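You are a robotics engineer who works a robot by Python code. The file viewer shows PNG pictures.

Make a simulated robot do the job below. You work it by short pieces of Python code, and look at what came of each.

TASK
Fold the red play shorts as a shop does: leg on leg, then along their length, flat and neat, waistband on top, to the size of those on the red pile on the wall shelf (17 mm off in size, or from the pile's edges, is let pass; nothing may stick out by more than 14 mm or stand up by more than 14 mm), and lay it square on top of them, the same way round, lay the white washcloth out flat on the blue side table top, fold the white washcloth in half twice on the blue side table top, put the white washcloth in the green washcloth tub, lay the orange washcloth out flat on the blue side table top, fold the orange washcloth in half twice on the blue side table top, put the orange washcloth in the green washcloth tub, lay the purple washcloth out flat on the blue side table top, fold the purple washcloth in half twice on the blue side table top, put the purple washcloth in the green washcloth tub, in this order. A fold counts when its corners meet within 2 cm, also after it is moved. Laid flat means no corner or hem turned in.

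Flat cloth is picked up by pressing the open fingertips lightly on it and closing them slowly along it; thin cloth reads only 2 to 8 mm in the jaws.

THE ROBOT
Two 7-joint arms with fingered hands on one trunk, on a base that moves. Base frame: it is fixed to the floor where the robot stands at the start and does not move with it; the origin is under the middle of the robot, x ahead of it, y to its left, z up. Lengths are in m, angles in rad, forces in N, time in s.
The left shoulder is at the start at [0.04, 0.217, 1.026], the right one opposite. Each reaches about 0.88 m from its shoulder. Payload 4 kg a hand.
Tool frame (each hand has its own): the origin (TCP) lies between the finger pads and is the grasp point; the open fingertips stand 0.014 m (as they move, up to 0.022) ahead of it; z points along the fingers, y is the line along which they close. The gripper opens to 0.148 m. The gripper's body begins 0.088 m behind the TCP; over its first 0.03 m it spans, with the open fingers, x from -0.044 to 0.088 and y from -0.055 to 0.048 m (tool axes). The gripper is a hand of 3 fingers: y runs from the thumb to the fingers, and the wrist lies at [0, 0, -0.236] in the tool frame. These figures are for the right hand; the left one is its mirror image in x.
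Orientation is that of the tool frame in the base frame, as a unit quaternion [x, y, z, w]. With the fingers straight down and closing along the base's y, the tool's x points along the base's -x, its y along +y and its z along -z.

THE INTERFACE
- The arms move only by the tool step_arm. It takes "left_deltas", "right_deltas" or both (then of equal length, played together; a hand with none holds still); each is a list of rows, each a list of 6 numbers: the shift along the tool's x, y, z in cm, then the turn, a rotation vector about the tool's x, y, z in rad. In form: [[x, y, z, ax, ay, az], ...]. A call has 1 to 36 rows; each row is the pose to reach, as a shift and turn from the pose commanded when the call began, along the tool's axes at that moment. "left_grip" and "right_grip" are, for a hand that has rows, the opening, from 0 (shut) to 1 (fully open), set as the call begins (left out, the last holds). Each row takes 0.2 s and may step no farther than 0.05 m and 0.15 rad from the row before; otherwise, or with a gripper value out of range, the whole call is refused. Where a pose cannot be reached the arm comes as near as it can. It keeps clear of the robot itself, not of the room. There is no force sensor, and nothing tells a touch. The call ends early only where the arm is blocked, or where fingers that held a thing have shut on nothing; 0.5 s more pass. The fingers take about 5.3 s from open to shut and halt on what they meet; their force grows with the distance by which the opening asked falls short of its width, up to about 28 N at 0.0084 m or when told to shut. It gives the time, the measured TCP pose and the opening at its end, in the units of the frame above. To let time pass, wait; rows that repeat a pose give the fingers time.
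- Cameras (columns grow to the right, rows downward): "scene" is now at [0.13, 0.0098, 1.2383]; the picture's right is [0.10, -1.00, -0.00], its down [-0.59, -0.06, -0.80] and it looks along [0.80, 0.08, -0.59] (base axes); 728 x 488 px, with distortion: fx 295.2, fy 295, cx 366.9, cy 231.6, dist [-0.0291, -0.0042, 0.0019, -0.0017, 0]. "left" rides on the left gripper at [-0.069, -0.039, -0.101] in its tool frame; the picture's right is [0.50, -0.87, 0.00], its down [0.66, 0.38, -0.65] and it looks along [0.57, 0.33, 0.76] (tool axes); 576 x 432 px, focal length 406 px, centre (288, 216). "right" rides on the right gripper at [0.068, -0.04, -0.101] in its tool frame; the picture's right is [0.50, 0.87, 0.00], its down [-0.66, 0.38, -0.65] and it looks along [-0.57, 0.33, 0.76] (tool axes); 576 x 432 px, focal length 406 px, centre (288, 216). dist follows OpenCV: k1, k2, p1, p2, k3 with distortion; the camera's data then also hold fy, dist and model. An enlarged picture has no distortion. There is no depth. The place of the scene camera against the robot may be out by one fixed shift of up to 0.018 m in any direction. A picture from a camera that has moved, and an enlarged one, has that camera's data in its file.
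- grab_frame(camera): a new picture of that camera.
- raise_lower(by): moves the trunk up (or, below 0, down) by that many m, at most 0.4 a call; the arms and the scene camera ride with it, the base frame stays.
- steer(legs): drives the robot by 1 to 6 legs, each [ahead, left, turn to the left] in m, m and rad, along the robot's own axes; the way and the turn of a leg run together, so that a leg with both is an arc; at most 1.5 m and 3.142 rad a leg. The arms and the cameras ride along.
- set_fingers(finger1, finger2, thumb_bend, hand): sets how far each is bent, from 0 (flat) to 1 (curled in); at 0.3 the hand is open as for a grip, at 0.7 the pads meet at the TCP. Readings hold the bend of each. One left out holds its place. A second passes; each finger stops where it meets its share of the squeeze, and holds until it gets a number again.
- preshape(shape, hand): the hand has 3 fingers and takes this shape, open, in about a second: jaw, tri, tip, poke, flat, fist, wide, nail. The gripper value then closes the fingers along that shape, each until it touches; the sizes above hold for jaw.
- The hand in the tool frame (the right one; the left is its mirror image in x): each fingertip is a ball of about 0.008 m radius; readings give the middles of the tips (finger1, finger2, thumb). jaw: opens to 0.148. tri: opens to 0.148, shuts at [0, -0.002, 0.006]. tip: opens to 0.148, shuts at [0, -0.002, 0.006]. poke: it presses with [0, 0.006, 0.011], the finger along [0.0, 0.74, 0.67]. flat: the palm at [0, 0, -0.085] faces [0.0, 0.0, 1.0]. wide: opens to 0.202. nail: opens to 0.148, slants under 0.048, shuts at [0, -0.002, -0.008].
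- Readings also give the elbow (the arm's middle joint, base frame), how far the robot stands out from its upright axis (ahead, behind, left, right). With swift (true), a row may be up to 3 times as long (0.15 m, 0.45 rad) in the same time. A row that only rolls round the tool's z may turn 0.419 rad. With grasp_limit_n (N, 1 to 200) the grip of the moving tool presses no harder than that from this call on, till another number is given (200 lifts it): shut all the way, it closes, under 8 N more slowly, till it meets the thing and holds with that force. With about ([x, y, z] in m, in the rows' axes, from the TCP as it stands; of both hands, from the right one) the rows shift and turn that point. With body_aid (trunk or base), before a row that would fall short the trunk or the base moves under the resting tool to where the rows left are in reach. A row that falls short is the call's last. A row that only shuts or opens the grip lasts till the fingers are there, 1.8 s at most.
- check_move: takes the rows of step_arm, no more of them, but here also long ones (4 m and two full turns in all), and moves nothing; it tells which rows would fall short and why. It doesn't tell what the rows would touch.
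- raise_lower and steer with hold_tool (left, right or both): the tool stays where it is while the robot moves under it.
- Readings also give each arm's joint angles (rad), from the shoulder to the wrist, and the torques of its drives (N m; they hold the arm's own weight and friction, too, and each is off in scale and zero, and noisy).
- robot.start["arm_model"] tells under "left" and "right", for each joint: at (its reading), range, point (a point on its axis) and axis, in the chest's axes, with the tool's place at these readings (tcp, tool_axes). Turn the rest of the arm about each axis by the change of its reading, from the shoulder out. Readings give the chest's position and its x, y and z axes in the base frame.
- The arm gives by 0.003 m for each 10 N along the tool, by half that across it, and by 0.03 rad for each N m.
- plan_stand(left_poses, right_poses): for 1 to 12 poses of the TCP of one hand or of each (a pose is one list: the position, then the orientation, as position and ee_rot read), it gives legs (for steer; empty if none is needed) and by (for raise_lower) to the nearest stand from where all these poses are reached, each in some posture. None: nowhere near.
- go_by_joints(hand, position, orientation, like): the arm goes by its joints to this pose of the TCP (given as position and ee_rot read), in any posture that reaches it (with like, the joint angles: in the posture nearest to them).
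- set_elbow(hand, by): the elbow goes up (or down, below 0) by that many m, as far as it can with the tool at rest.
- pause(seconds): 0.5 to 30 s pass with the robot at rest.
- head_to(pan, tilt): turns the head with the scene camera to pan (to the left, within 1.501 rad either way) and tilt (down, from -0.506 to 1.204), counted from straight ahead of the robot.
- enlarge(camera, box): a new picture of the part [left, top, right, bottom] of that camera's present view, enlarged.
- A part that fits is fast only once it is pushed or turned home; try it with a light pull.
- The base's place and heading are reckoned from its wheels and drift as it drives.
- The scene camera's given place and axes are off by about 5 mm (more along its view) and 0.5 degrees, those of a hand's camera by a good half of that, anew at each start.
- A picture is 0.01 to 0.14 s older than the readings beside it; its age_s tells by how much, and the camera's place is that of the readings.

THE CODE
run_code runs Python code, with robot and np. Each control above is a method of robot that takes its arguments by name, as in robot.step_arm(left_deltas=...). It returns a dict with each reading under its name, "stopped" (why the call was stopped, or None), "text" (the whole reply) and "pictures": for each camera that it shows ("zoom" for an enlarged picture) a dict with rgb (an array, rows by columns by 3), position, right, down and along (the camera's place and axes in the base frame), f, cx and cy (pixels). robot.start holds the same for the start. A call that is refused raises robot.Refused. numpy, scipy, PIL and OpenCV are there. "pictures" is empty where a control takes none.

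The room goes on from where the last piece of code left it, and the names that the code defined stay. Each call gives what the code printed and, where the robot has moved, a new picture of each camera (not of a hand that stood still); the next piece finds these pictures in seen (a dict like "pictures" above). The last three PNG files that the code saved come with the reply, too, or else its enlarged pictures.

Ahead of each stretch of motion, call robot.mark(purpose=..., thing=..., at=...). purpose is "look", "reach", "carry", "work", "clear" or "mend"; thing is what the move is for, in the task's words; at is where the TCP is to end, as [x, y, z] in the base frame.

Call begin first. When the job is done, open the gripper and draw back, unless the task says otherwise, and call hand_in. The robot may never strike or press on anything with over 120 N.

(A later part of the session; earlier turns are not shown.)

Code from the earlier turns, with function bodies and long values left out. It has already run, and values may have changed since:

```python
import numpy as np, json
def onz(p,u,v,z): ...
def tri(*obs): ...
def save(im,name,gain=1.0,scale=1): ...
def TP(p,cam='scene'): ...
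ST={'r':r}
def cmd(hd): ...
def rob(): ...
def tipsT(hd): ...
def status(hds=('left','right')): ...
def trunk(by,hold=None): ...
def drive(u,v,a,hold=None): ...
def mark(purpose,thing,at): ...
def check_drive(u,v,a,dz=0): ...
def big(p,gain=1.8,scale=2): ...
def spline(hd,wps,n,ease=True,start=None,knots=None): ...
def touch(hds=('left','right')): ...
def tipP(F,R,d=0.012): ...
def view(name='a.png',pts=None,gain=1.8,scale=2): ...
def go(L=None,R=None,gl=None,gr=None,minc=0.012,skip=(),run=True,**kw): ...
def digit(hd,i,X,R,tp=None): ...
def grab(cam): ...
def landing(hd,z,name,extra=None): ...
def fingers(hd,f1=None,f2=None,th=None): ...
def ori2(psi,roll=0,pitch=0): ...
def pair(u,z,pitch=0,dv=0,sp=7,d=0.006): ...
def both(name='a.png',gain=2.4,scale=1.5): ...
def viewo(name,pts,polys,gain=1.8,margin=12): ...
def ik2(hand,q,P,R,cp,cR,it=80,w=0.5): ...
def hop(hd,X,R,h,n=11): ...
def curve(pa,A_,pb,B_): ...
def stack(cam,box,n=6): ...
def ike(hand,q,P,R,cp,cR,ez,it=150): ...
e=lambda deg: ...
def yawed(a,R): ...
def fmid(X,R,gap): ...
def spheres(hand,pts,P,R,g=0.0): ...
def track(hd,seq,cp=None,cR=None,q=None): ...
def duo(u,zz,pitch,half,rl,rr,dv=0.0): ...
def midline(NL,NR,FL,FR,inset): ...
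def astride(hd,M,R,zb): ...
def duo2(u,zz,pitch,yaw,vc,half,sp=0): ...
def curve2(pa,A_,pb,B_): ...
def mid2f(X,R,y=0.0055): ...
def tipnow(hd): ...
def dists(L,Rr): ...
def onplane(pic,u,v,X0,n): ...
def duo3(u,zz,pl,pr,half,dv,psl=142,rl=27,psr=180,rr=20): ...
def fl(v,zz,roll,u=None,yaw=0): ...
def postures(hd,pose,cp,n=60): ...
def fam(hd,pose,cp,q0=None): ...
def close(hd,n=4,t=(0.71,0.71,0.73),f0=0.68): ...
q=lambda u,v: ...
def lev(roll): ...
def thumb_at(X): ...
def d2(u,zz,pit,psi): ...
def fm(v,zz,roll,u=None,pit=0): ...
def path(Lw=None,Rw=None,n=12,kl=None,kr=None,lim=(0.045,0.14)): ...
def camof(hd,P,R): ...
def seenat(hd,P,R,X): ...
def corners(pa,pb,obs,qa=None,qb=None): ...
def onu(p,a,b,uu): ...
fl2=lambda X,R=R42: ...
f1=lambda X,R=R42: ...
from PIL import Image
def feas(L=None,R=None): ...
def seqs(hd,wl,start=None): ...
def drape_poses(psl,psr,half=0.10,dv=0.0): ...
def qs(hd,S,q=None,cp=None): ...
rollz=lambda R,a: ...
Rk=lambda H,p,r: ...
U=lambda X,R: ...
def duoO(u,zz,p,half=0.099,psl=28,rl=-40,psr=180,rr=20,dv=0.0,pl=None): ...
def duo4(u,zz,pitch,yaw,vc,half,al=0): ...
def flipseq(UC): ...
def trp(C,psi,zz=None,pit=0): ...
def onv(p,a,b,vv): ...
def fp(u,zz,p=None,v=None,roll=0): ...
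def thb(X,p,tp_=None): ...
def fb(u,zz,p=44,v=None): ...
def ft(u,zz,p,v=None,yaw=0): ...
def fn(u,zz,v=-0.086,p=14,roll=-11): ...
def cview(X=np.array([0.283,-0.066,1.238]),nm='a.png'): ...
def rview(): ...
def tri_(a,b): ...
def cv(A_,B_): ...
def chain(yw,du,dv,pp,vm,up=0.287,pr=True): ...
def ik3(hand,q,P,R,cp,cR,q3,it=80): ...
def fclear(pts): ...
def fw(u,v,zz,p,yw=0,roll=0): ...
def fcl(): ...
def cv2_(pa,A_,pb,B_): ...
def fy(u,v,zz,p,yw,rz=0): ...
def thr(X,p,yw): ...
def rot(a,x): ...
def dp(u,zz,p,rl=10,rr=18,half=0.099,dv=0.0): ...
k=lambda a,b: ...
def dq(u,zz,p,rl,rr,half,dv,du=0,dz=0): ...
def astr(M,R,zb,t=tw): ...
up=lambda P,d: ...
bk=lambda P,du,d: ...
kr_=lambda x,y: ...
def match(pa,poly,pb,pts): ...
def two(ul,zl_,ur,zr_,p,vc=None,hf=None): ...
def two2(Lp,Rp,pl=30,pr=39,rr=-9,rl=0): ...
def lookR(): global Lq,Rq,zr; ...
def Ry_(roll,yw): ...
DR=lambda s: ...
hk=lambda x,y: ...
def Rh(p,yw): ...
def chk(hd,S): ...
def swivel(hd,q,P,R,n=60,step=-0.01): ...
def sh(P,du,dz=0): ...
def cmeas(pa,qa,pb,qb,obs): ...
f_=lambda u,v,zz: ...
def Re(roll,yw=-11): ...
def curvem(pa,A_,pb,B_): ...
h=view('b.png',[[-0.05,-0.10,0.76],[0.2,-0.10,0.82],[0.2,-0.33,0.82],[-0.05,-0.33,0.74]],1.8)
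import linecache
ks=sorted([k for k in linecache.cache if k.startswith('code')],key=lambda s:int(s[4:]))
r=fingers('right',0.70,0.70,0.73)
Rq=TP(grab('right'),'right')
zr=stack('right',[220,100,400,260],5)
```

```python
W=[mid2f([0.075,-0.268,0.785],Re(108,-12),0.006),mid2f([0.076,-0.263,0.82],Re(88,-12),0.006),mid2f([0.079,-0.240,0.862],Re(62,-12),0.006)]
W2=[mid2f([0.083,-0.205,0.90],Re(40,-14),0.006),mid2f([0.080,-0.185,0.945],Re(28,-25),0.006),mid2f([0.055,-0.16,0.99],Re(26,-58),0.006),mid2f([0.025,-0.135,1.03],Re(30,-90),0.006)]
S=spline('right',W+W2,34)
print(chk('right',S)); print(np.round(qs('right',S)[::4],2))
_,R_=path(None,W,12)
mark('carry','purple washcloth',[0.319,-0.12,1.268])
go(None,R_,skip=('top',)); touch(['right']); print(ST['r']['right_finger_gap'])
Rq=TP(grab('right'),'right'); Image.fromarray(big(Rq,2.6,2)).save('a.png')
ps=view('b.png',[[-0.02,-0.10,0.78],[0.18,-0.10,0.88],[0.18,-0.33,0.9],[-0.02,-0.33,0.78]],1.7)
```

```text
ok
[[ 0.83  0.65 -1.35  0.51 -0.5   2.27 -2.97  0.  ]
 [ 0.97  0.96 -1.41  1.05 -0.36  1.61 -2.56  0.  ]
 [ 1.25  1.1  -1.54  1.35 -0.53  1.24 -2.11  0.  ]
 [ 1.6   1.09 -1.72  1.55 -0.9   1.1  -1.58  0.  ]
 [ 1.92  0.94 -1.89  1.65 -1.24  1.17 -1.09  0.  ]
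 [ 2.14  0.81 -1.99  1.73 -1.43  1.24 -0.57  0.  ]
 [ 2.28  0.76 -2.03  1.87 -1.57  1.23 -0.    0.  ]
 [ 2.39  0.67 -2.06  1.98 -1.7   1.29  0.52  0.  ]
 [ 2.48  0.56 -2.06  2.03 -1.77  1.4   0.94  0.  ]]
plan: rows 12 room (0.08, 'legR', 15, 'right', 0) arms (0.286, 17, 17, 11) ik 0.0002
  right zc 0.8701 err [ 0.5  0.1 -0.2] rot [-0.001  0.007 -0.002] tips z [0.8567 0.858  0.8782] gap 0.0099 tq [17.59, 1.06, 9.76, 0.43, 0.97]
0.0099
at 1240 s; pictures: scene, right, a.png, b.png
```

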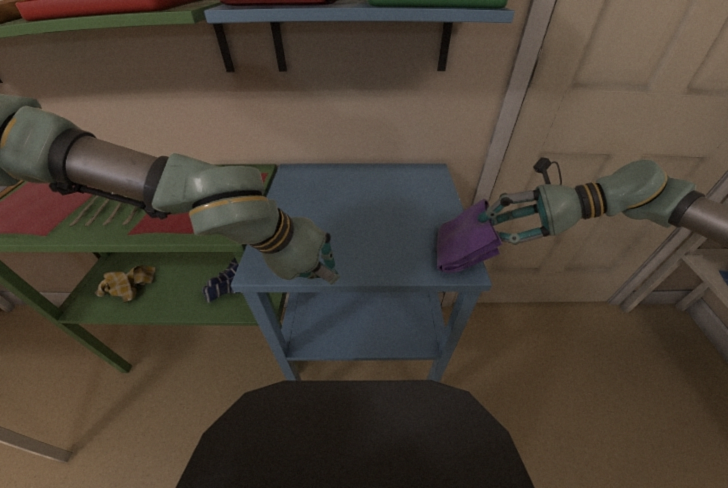

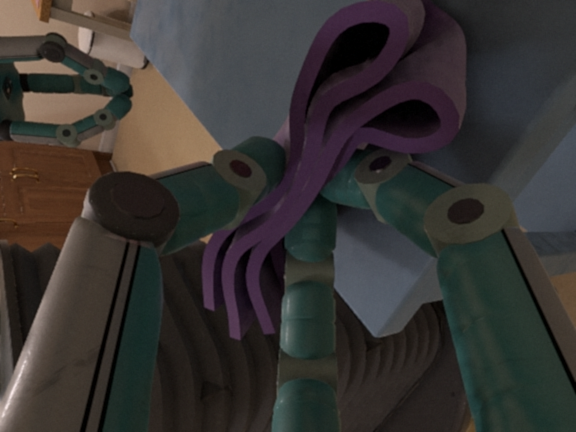

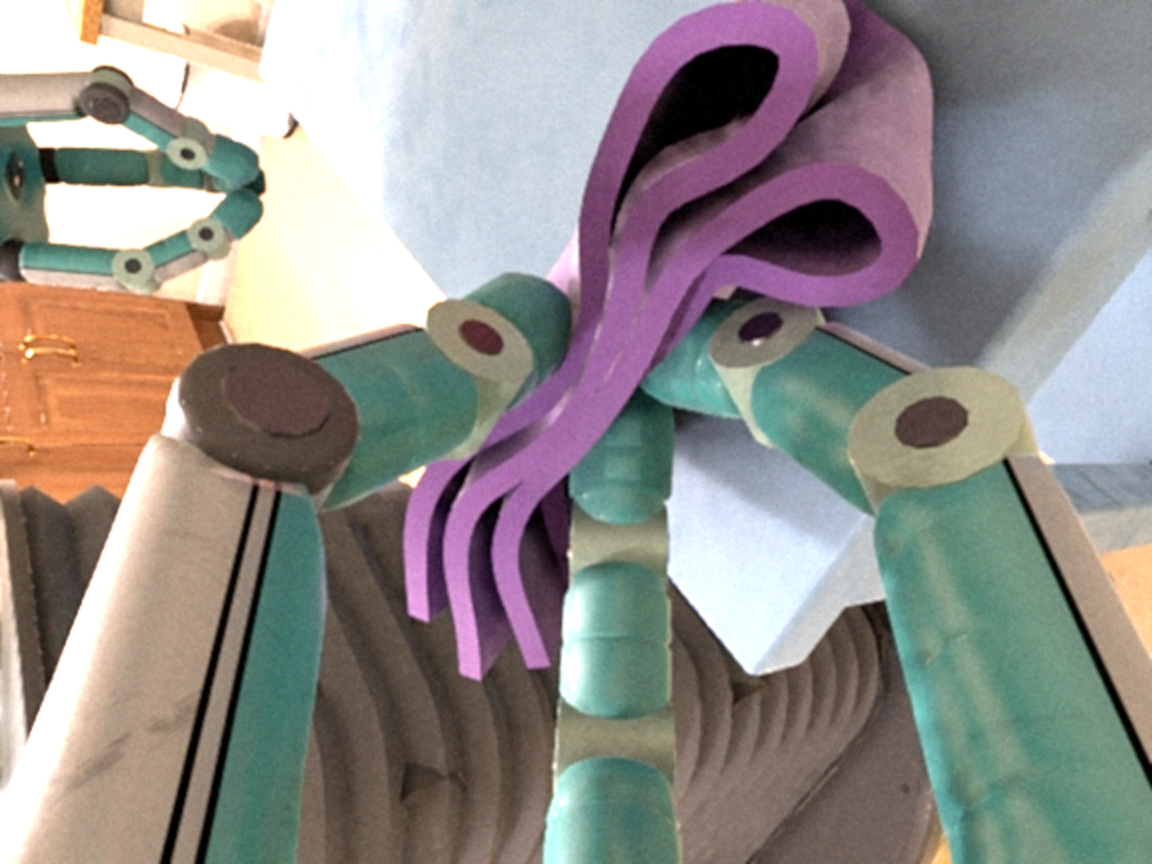

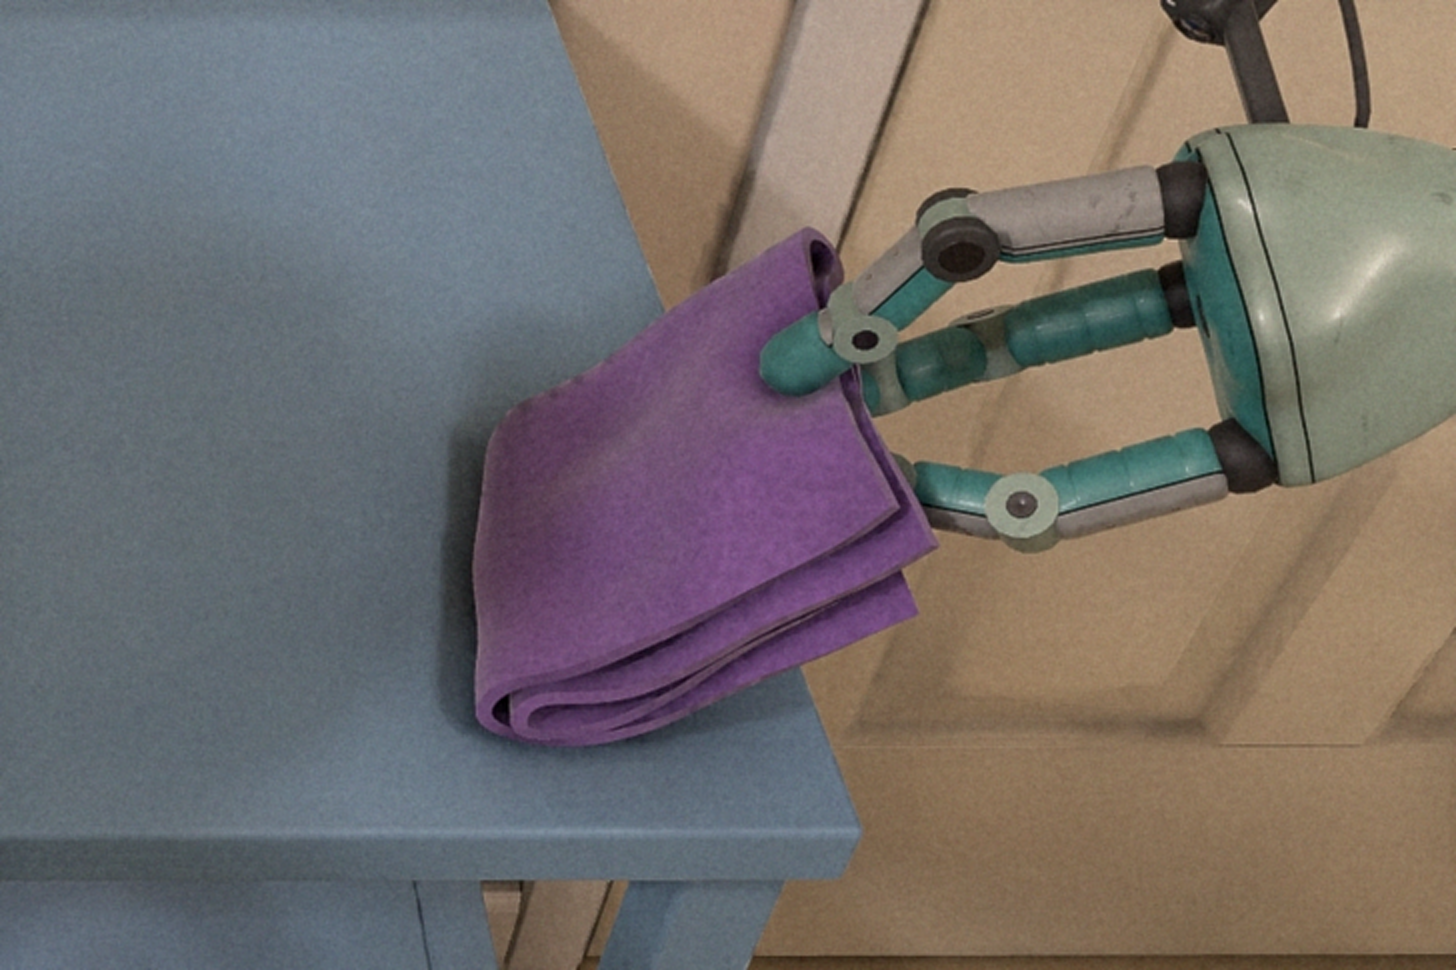

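```python
zr2=stack('right',[220,100,400,260],5); save(np.concatenate([big(zr,2.6,1.5),big(zr2,2.2,1.5)],1),'a.png')
```

```text
at 1240 s; pictures: a.png
```

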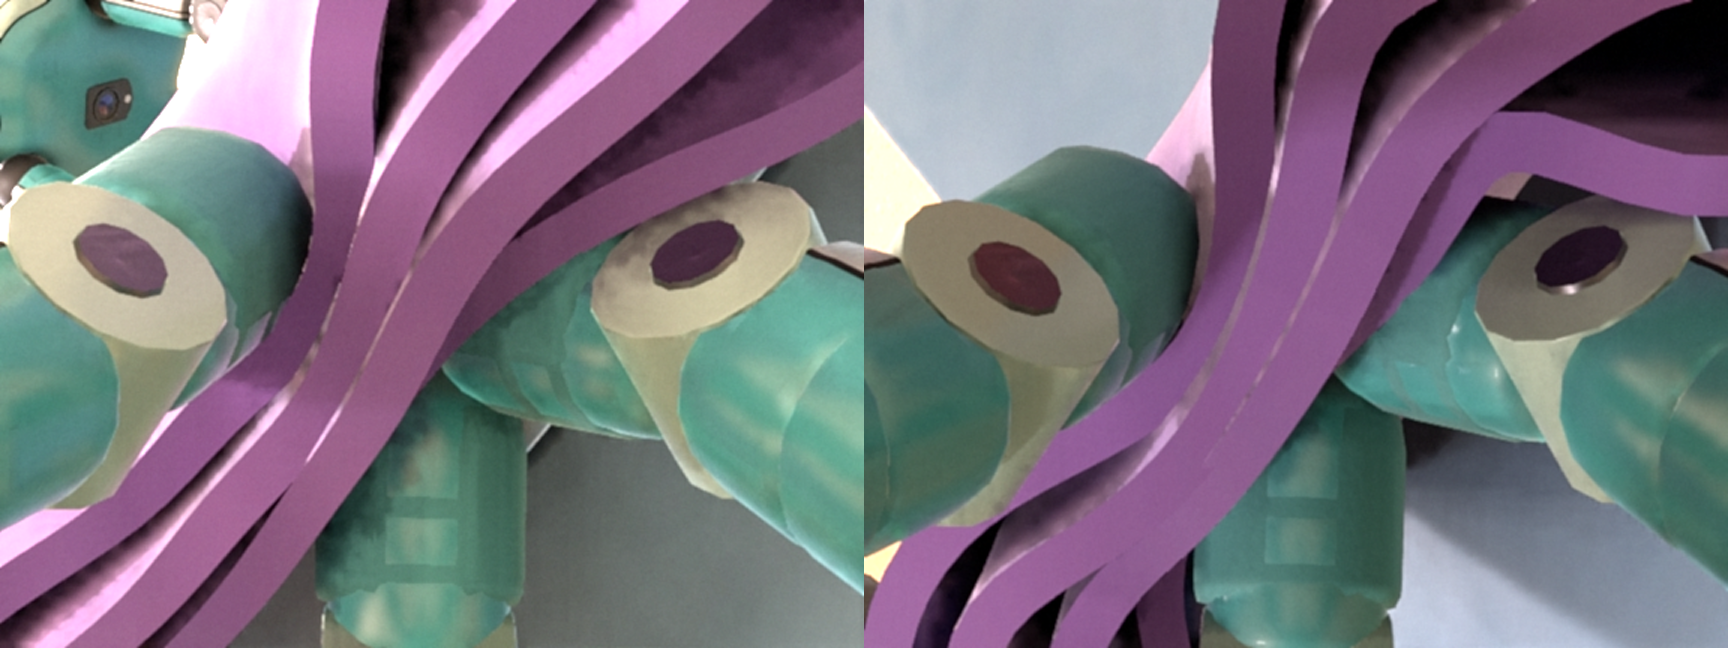

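```python
W2=[mid2f([0.083,-0.205,0.90],Re(40,-14),0.006),mid2f([0.080,-0.185,0.945],Re(28,-25),0.006),mid2f([0.055,-0.16,0.99],Re(26,-58),0.006),mid2f([0.025,-0.135,1.035],Re(28,-90),0.006)]
WL=[tipP([0.015,0.09,1.035],ori2(172,-15,25),0.006)]
L_,R_=path(WL,W2,22)
go(L_,R_,skip=('top',)); touch(['right']); print(ST['r']['right_finger_gap'])
both('a.png',2.0)
ps=view('b.png',[[-0.05,0.02,0.88],[0.1,0.02,1.08],[0.1,-0.26,1.08],[-0.05,-0.26,0.88]],1.7)
print(check_drive(-0.327,0,0,0.0))
```

```text
plan: rows 22 room (0.109, 'shelf', 18, 'right', 9) arms (0.155, 15, 15, 21) ik 0.0002
  right zc 1.0431 err [0.6 1.1 0.3] rot [ 0.004  0.004 -0.001] tips z [1.0301 1.0326 1.043 ] gap 0.0099 tq [15.71, -1.13, 6.45, -5.48, -0.42]
0.0099
(0.055, 'shelf', 18, 'left', np.float64(1.0))
at 1246 s; pictures: scene, right, left, a.png, b.png
```

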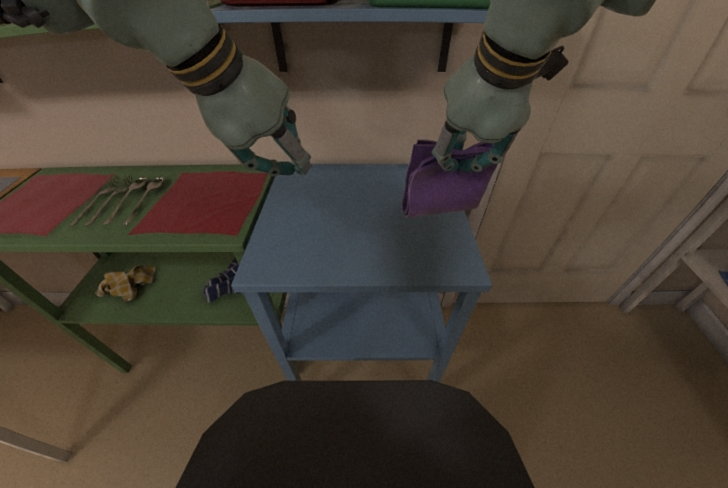

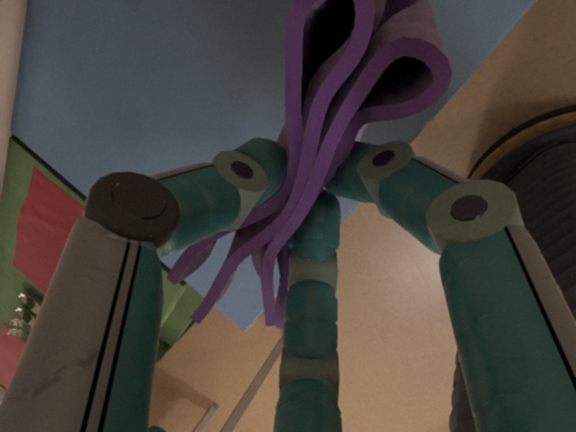

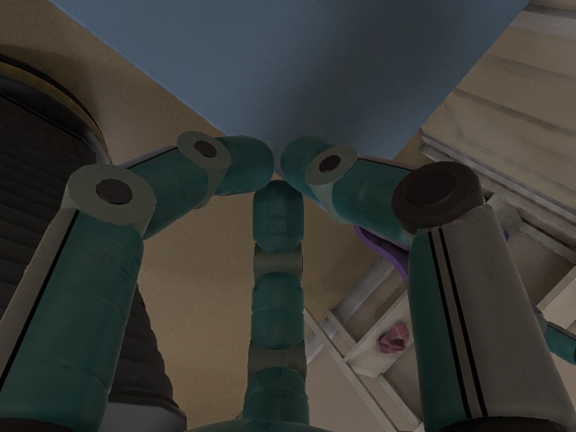

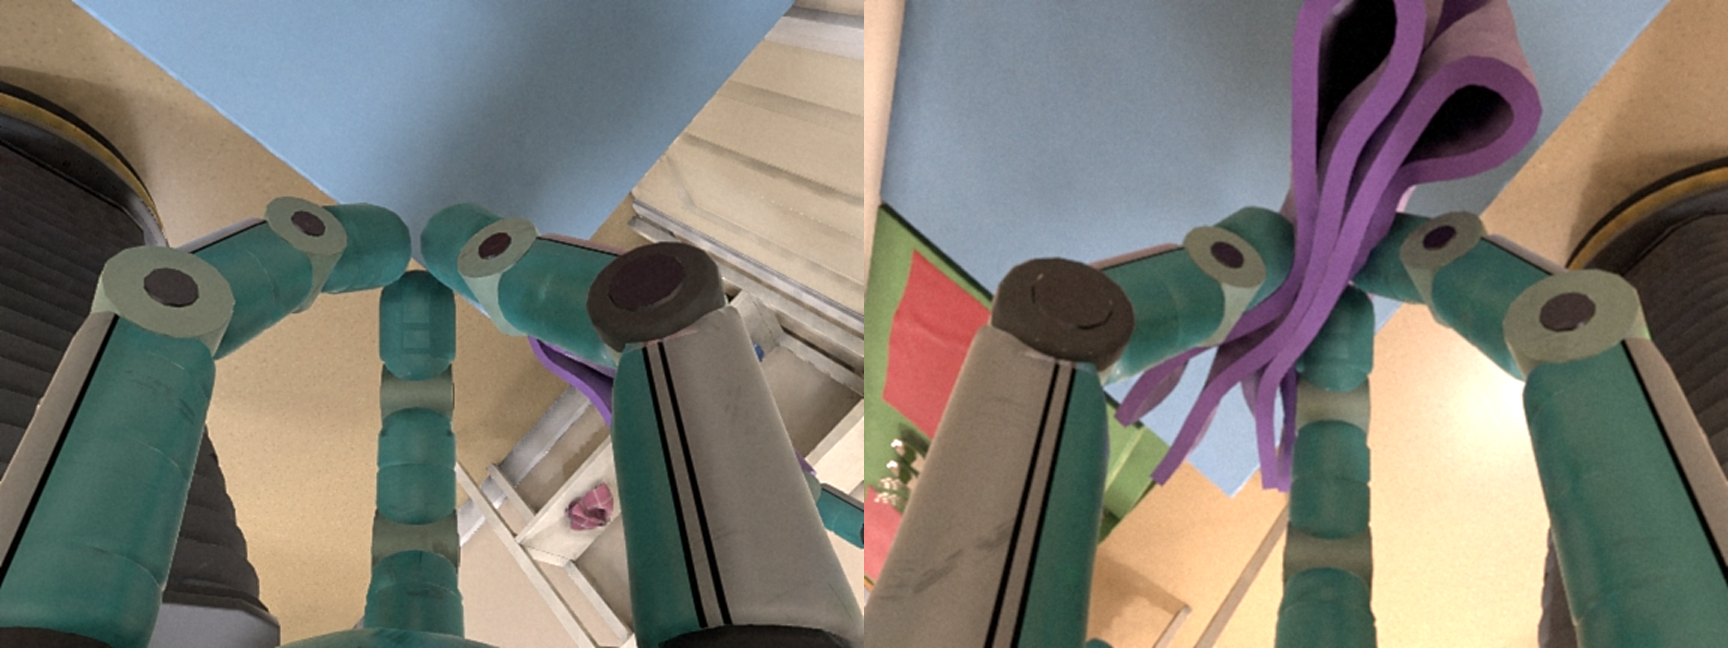

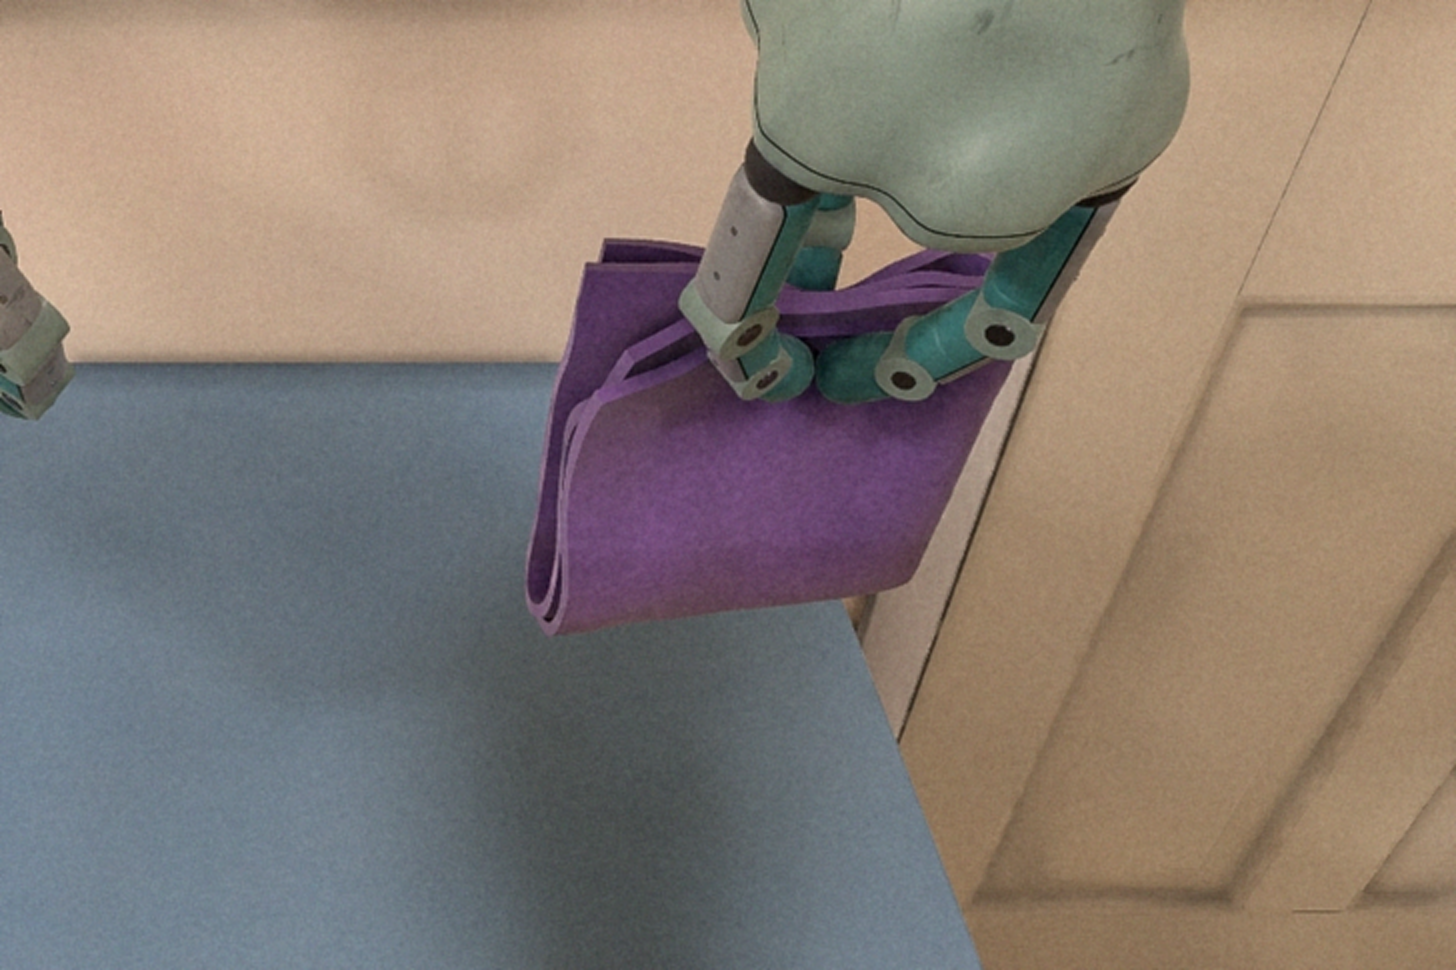

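```python
u0,v0,a0=rob()
c=check_drive(u0,v0,a0,0.295); print(c); assert c[0]>0.05
r=trunk(0.295); print(r['stopped'],r['right_finger_gap'])
c=check_drive(-0.327,0.0,0); print(c)
assert c[0]>0.03 and r['right_finger_gap']>0.009
r=drive(-0.327,0.0,0); print(r['stopped']); status()
TUBV=[[0.2,0.02,1.18],[0.45,0.02,1.38],[0.45,-0.28,1.38],[0.2,-0.28,1.18]]
ps=view('b.png',[[0.1,0.05,1.18],[0.45,0.05,1.3],[0.45,-0.3,1.3],[0.1,-0.3,1.18]],1.6)
both('a.png',1.8)
```

```text
(0.185, 'shelf', 18, 'left', np.float64(0.09))
None 0.0099
(0.09, 'tubF', 17, 'right', np.float64(1.0))
None
left tcp [0.1408 0.0857 1.3341] err mm [0. 0. 0.] rot 0.000 gap 0.0044 bend [0.69, 0.69, 0.69] 
   q [2.421, 0.613, -1.955, 2.019, -1.588, 1.241, 0.785] elb [-0.077  0.402  1.559] (0.14, 'tubL', 17)
right tcp [ 0.1533 -0.1421  1.3374] err mm [0. 0. 0.] rot 0.000 gap 0.0099 bend [0.65, 0.68, 0.69] 
   q [2.506, 0.55, -2.056, 2.0, -1.721, 1.431, 0.906] elb [-0.091 -0.387  1.584] (0.098, 'tubF', 17)
arms 0.157 t 1252.9 chest z 1.3292 robot [-0.338  -0.0005 -0.003 ] stopped None
at 1256 s; pictures: scene, right, left, b.png, a.png
```

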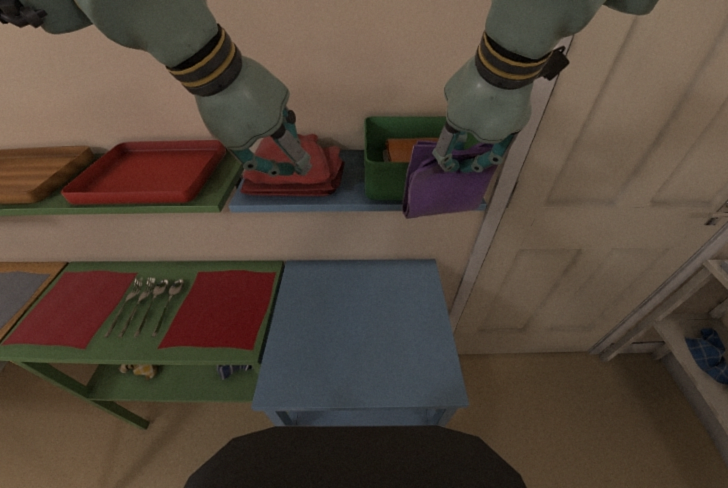

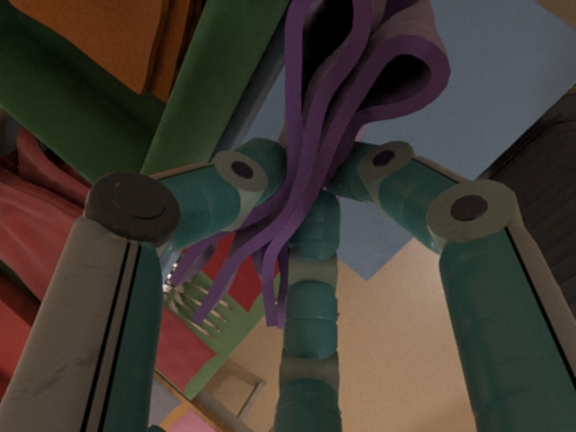

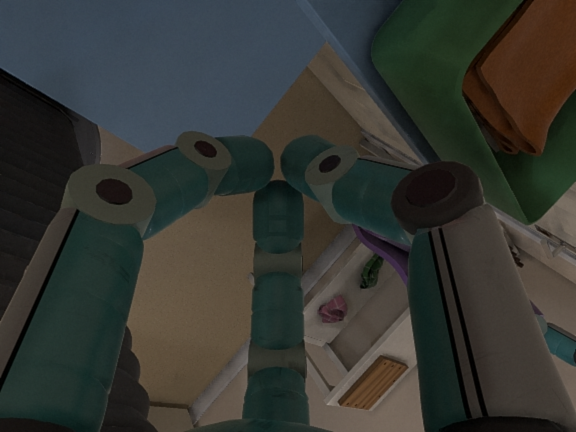

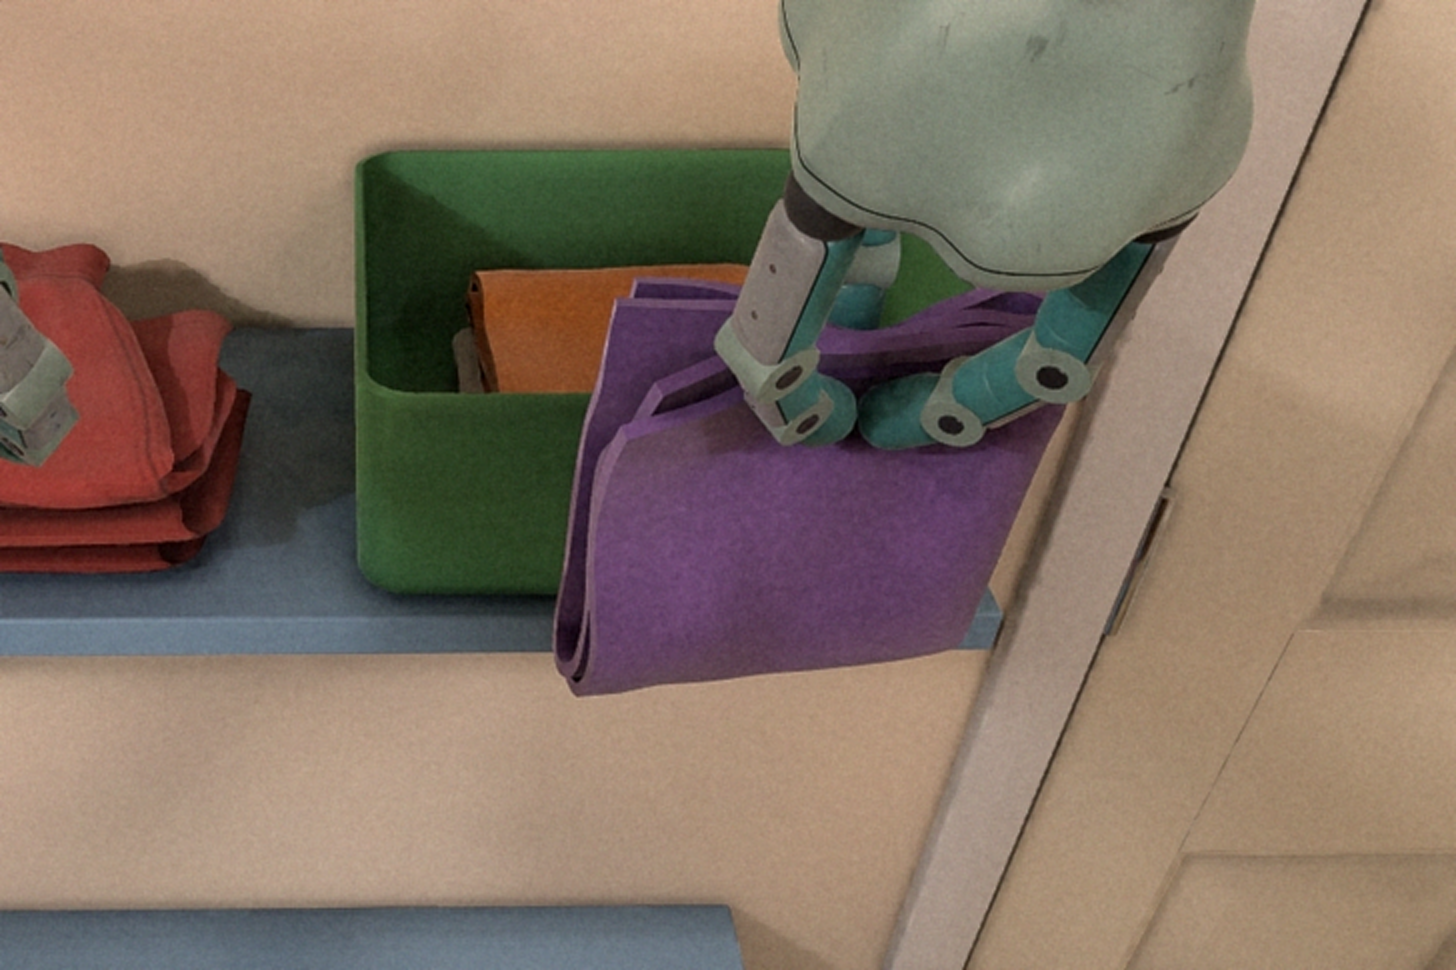

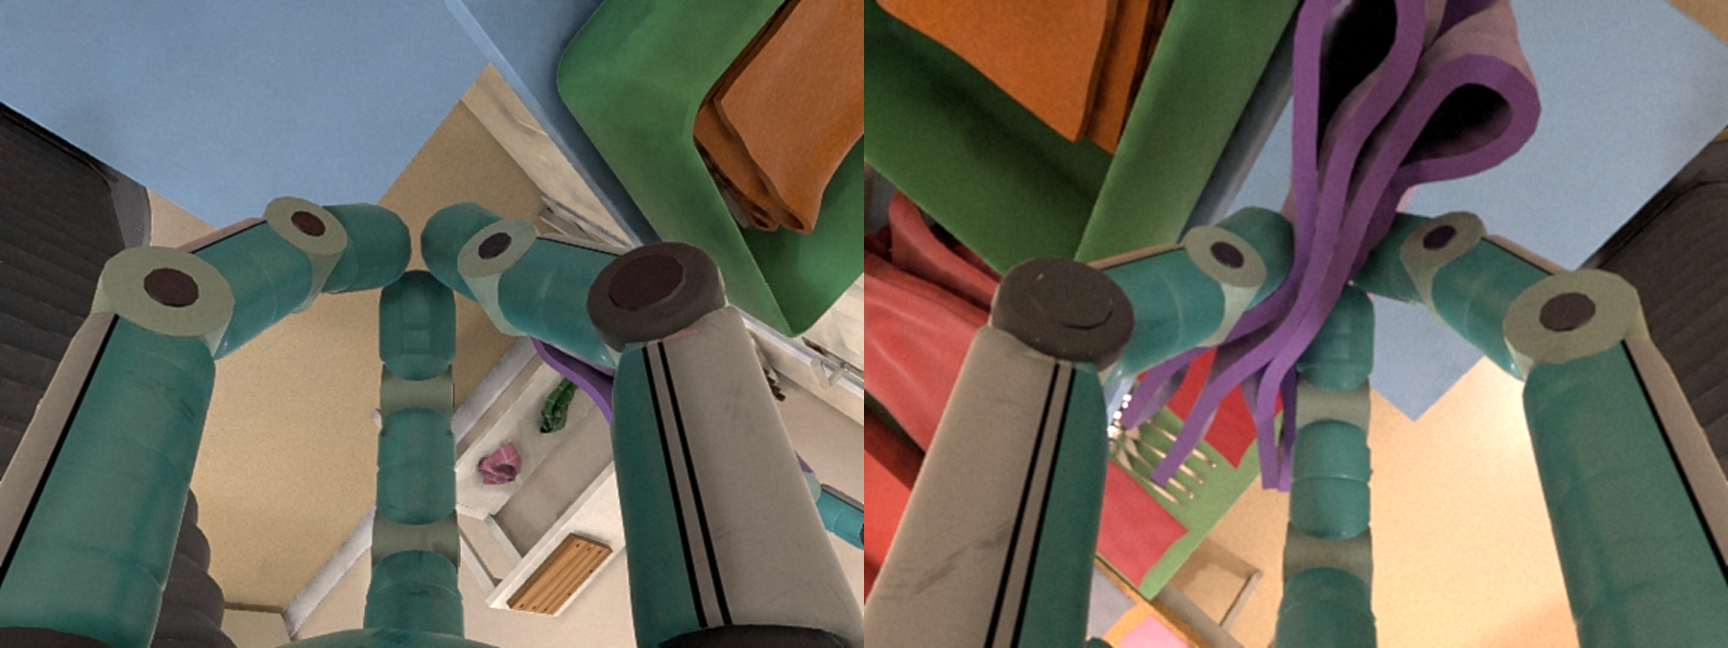

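```python
pl=TP(grab('left'),'left'); pr=TP(grab('right'),'right')
print('front rim',[np.round(onz(ps,*h(x,393),1.274),4) for x in(420,560)],'back rim',np.round(onz(ps,*h(560,150),1.274),4),'left rim',np.round(onz(ps,*h(357,350),1.274),4),np.round(onz(ps,*h(358,190),1.274),4))
print('shelf edge',np.round(onz(ps,*h(300,618),1.19),4),'table back',np.round(onz(ps,*h(728,907),0.78),4))
print('L cam front rim inner',[np.round(onz(pl,*k(*x),1.274),4) for x in[(705,170),(745,255),(780,320)]],'left rim',[np.round(onz(pl,*k(*x),1.274),4) for x in[(720,65),(775,5)]])
print('R cam front rim inner',[np.round(onz(pr,*kr_(*x),1.274),4) for x in[(1165,15),(1118,155),(1080,250)]])
print('orange L4 corner',tri((pl,*k(716,98)),(pr,*kr_(1076,141))))
print('orange nose left',np.round(onz(ps,*h(478,272),1.248),4))
print('purple corners')
for nm,a,b in[('L4',(636,281),(1122,424)),('L3',(616,301),(1158,484)),('L2',(656,385),(1270,488)),('L1',(625,428),(1287,488))]:
    print(nm,tri((ps,*h(*a)),(pr,*kr_(*b))))
print('nose open edge',tri((ps,*h(556,660)),(pl,*k(532,340))))
print(tipnow('right')); print(tipsT('right'))
for x in[(580,694),(960,648)]: print([np.round(onu(ps,*h(*x),u),4).tolist() for u in(0.16,0.17,0.18,0.19)])
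```

```text
Traceback (most recent call last):
  File "code569", line 2, in <module>
    print('front rim',[np.round(onz(ps,*h(x,393),1.274),4) for x in(420,560)],'back rim',np.round(onz(ps,*h(560,150),1.274),4),'left rim',np.round(onz(ps,*h(357,350),1.274),4),np.round(onz(ps,*h(358,190),1.274),4))
                                        ~^^^^^^^
TypeError: 'dict' object is not callable
at 1257 s; pictures: none, as the robot has not moved
```

```python
h=lambda a,b:((a+0.5)/2-0.5,(b+0.5)/2-0.5)
print('front rim',[np.round(onz(ps,*h(x,393),1.274),4) for x in(420,560)],'back rim',np.round(onz(ps,*h(560,150),1.274),4),'left rim',np.round(onz(ps,*h(357,350),1.274),4),np.round(onz(ps,*h(358,190),1.274),4))
print('shelf edge',np.round(onz(ps,*h(300,618),1.19),4),'table back',np.round(onz(ps,*h(728,907),0.78),4))
print('L cam front rim inner',[np.round(onz(pl,*k(*x),1.274),4) for x in[(705,170),(745,255),(780,320)]],'left rim',[np.round(onz(pl,*k(*x),1.274),4) for x in[(720,65),(775,5)]])
print('R cam front rim inner',[np.round(onz(pr,*kr_(*x),1.274),4) for x in[(1165,15),(1118,155),(1080,250)]])
print('orange L4 corner',tri((pl,*k(716,98)),(pr,*kr_(1076,141))))
print('orange nose left',np.round(onz(ps,*h(478,272),1.248),4))
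print('purple corners')
for nm,a,b in[('L4',(636,281),(1122,424)),('L3',(616,301),(1158,484)),('L2',(656,385),(1270,488)),('L1',(625,428),(1287,488))]:
    print(nm,tri((ps,*h(*a)),(pr,*kr_(*b))))
print('nose open edge',tri((ps,*h(556,660)),(pl,*k(532,340))))
print(tipnow('right')); print(tipsT('right'))
for x in[(580,694),(960,648)]: print([np.round(onu(ps,*h(*x),u),4).tolist() for u in(0.16,0.17,0.18,0.19)])
```

```text
front rim [array([ 0.244 , -0.0335,  1.274 ]), array([ 0.2435, -0.0801,  1.274 ])] back rim [ 0.4437 -0.0998  1.274 ] left rim [ 0.2729 -0.0127  1.274 ] [ 0.4041 -0.0136  1.274 ]
shelf edge [0.2305 0.0086 1.19  ] table back [ 0.4473 -0.2511  0.78  ]
L cam front rim inner [array([ 0.2454, -0.046 ,  1.274 ]), array([ 0.2439, -0.1172,  1.274 ]), array([ 0.2446, -0.1982,  1.274 ])] left rim [array([ 0.2685, -0.0103,  1.274 ]), array([ 0.2967, -0.0117,  1.274 ])]
R cam front rim inner [array([ 0.2459, -0.1475,  1.274 ]), array([ 0.2433, -0.0975,  1.274 ]), array([ 0.2435, -0.0516,  1.274 ])]
orange L4 corner (array([ 0.2862, -0.065 ,  1.2371]), [0.0006, 0.0006])
orange nose left [ 0.3843 -0.0625  1.248 ]
purple corners
L4 (array([ 0.171 , -0.0863,  1.3502]), [0.0006, 0.0006])
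L3 (array([ 0.155 , -0.0791,  1.352 ]), [0.0, 0.0])
L2 (array([ 0.133 , -0.0887,  1.3393]), [0.0014, 0.0014])
L1 (array([ 0.1287, -0.0816,  1.3293]), [0.0017, 0.0017])
nose open edge (array([ 0.1438, -0.0722,  1.2429]), [0.001, 0.001])
[ 0.1561 -0.1421  1.3321]
[[ 0.1476 -0.1533  1.3241]
 [ 0.1467 -0.1347  1.3266]
 [ 0.1673 -0.1423  1.337 ]]
[[0.16, -0.0834, 1.2141], [0.17, -0.0853, 1.2054], [0.18, -0.0872, 1.1967], [0.19, -0.0891, 1.1879]]
[[0.16, -0.2006, 1.2322], [0.17, -0.2056, 1.224], [0.18, -0.2106, 1.2158], [0.19, -0.2156, 1.2075]]
at 1257 s; pictures: none, as the robot has not moved
```

```python
VT=-0.127
def fr(u,zz,p,v=None,yaw=0,roll=0): return tipP([u,VT if v is None else v,zz],yawed(yaw,ori2(180,roll,p)),0.006)
PTS=[(0.41,-0.065,1.25),(0.28,-0.065,1.25),(0.28,-0.065,1.28),(0.34,-0.065,1.31),(0.41,-0.19,1.25)]
for pos,o in [([0.335,0.02,1.36],(200,-18,15)),([0.30,0.01,1.35],(195,-25,15)),([0.28,0.02,1.34],(185,-30,20)),([0.26,0.01,1.33],(185,-25,22)),([0.25,0.02,1.33],(175,-30,25)),([0.30,0.02,1.33],(200,-35,15)),([0.24,0.0,1.33],(180,-20,25))]:
    O=tipP(pos,ori2(*o),0.006)
    print(pos,o,[seenat('left',*O,np.array(X))[1].tolist() for X in PTS],seenat('left',*O,np.array([0.3,-0.1,1.2]))[0],chk('left',spline('left',[O],10)))
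```

```text
[0.335, 0.02, 1.36] (200, -18, 15) [[364.0, 97.0], [177.0, 165.0], [185.0, 200.0], [293.0, 204.0], [365.0, 201.0]] [0.329 0.127 1.439] ok
[0.3, 0.01, 1.35] (195, -25, 15) [[426.0, 33.0], [227.0, 129.0], [243.0, 166.0], [361.0, 161.0], [415.0, 148.0]] [0.303 0.125 1.418] ok
[0.28, 0.02, 1.34] (185, -30, 20) [[440.0, -17.0], [263.0, 130.0], [288.0, 163.0], [406.0, 131.0], [445.0, 100.0]] [0.292 0.136 1.405] ok
[0.26, 0.01, 1.33] (185, -25, 22) [[476.0, -24.0], [293.0, 129.0], [322.0, 161.0], [450.0, 121.0], [474.0, 108.0]] [0.266 0.12  1.404] ok
[0.25, 0.02, 1.33] (175, -30, 25) [[461.0, -86.0], [308.0, 111.0], [342.0, 137.0], [462.0, 70.0], [483.0, 47.0]] [0.266 0.13  1.404] ok
[0.3, 0.02, 1.33] (200, -35, 15) [[437.0, 38.0], [228.0, 126.0], [244.0, 170.0], [365.0, 176.0], [407.0, 134.0]] [0.303 0.145 1.375] ok
[0.24, 0.0, 1.33] (180, -20, 25) [[490.0, -60.0], [318.0, 112.0], [350.0, 138.0], [483.0, 77.0], [502.0, 89.0]] [0.244 0.101 1.417] ok
at 1257 s; pictures: scene
```

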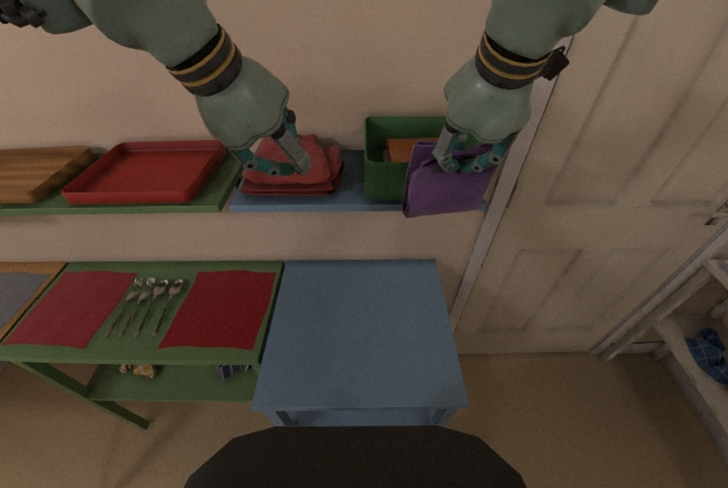

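```python
OB=tipP([0.31,0.022,1.352],ori2(198,-30,15),0.006)
print([seenat('left',*OB,np.array(X))[1].tolist() for X in PTS])
L_,R_=path([tipP([0.22,0.06,1.355],ori2(185,-22,20),0.006),OB],[fr(0.168,1.383,30,-0.139),fr(0.225,1.403,33,-0.133,-2),fr(0.32,1.402,32,yaw=-4),fr(0.388,1.378,28,yaw=-6)],20)
go(L_,R_); status()
ps=view('b.png',TUBV,1.6)
both('a.png',2.0)
```

```text
[[405.0, 38.0], [210.0, 124.0], [224.0, 163.0], [337.0, 164.0], [392.0, 140.0]]
plan: rows 20 room (0.049, 'wall', 17, 'right', 19) arms (0.107, 16, 15, 19) ik 0.0002
left tcp [0.31   0.0244 1.3564] err mm [ 1.4 -0.6 -0.6] rot 0.005 gap 0.0044 bend [0.69, 0.69, 0.69] 
   q [2.08, 0.307, -1.836, 1.025, -1.258, 1.435, 0.503] elb [0.026 0.297 1.497] (0.078, 'tubL', 17)
right tcp [ 0.3885 -0.1255  1.3831] err mm [ 3.3  1.2 -0.2] rot 0.004 gap 0.0099 bend [0.65, 0.68, 0.69] 
   q [2.143, 0.052, -2.114, 0.593, -1.604, 1.646, 0.068] elb [ 0.025 -0.212  1.515] (0.045, 'wall', 17)
arms 0.106 t 1262.3 chest z 1.3292 robot [-0.3381 -0.0004 -0.003 ] stopped None
at 1262 s; pictures: scene, right, left, b.png, a.png
```

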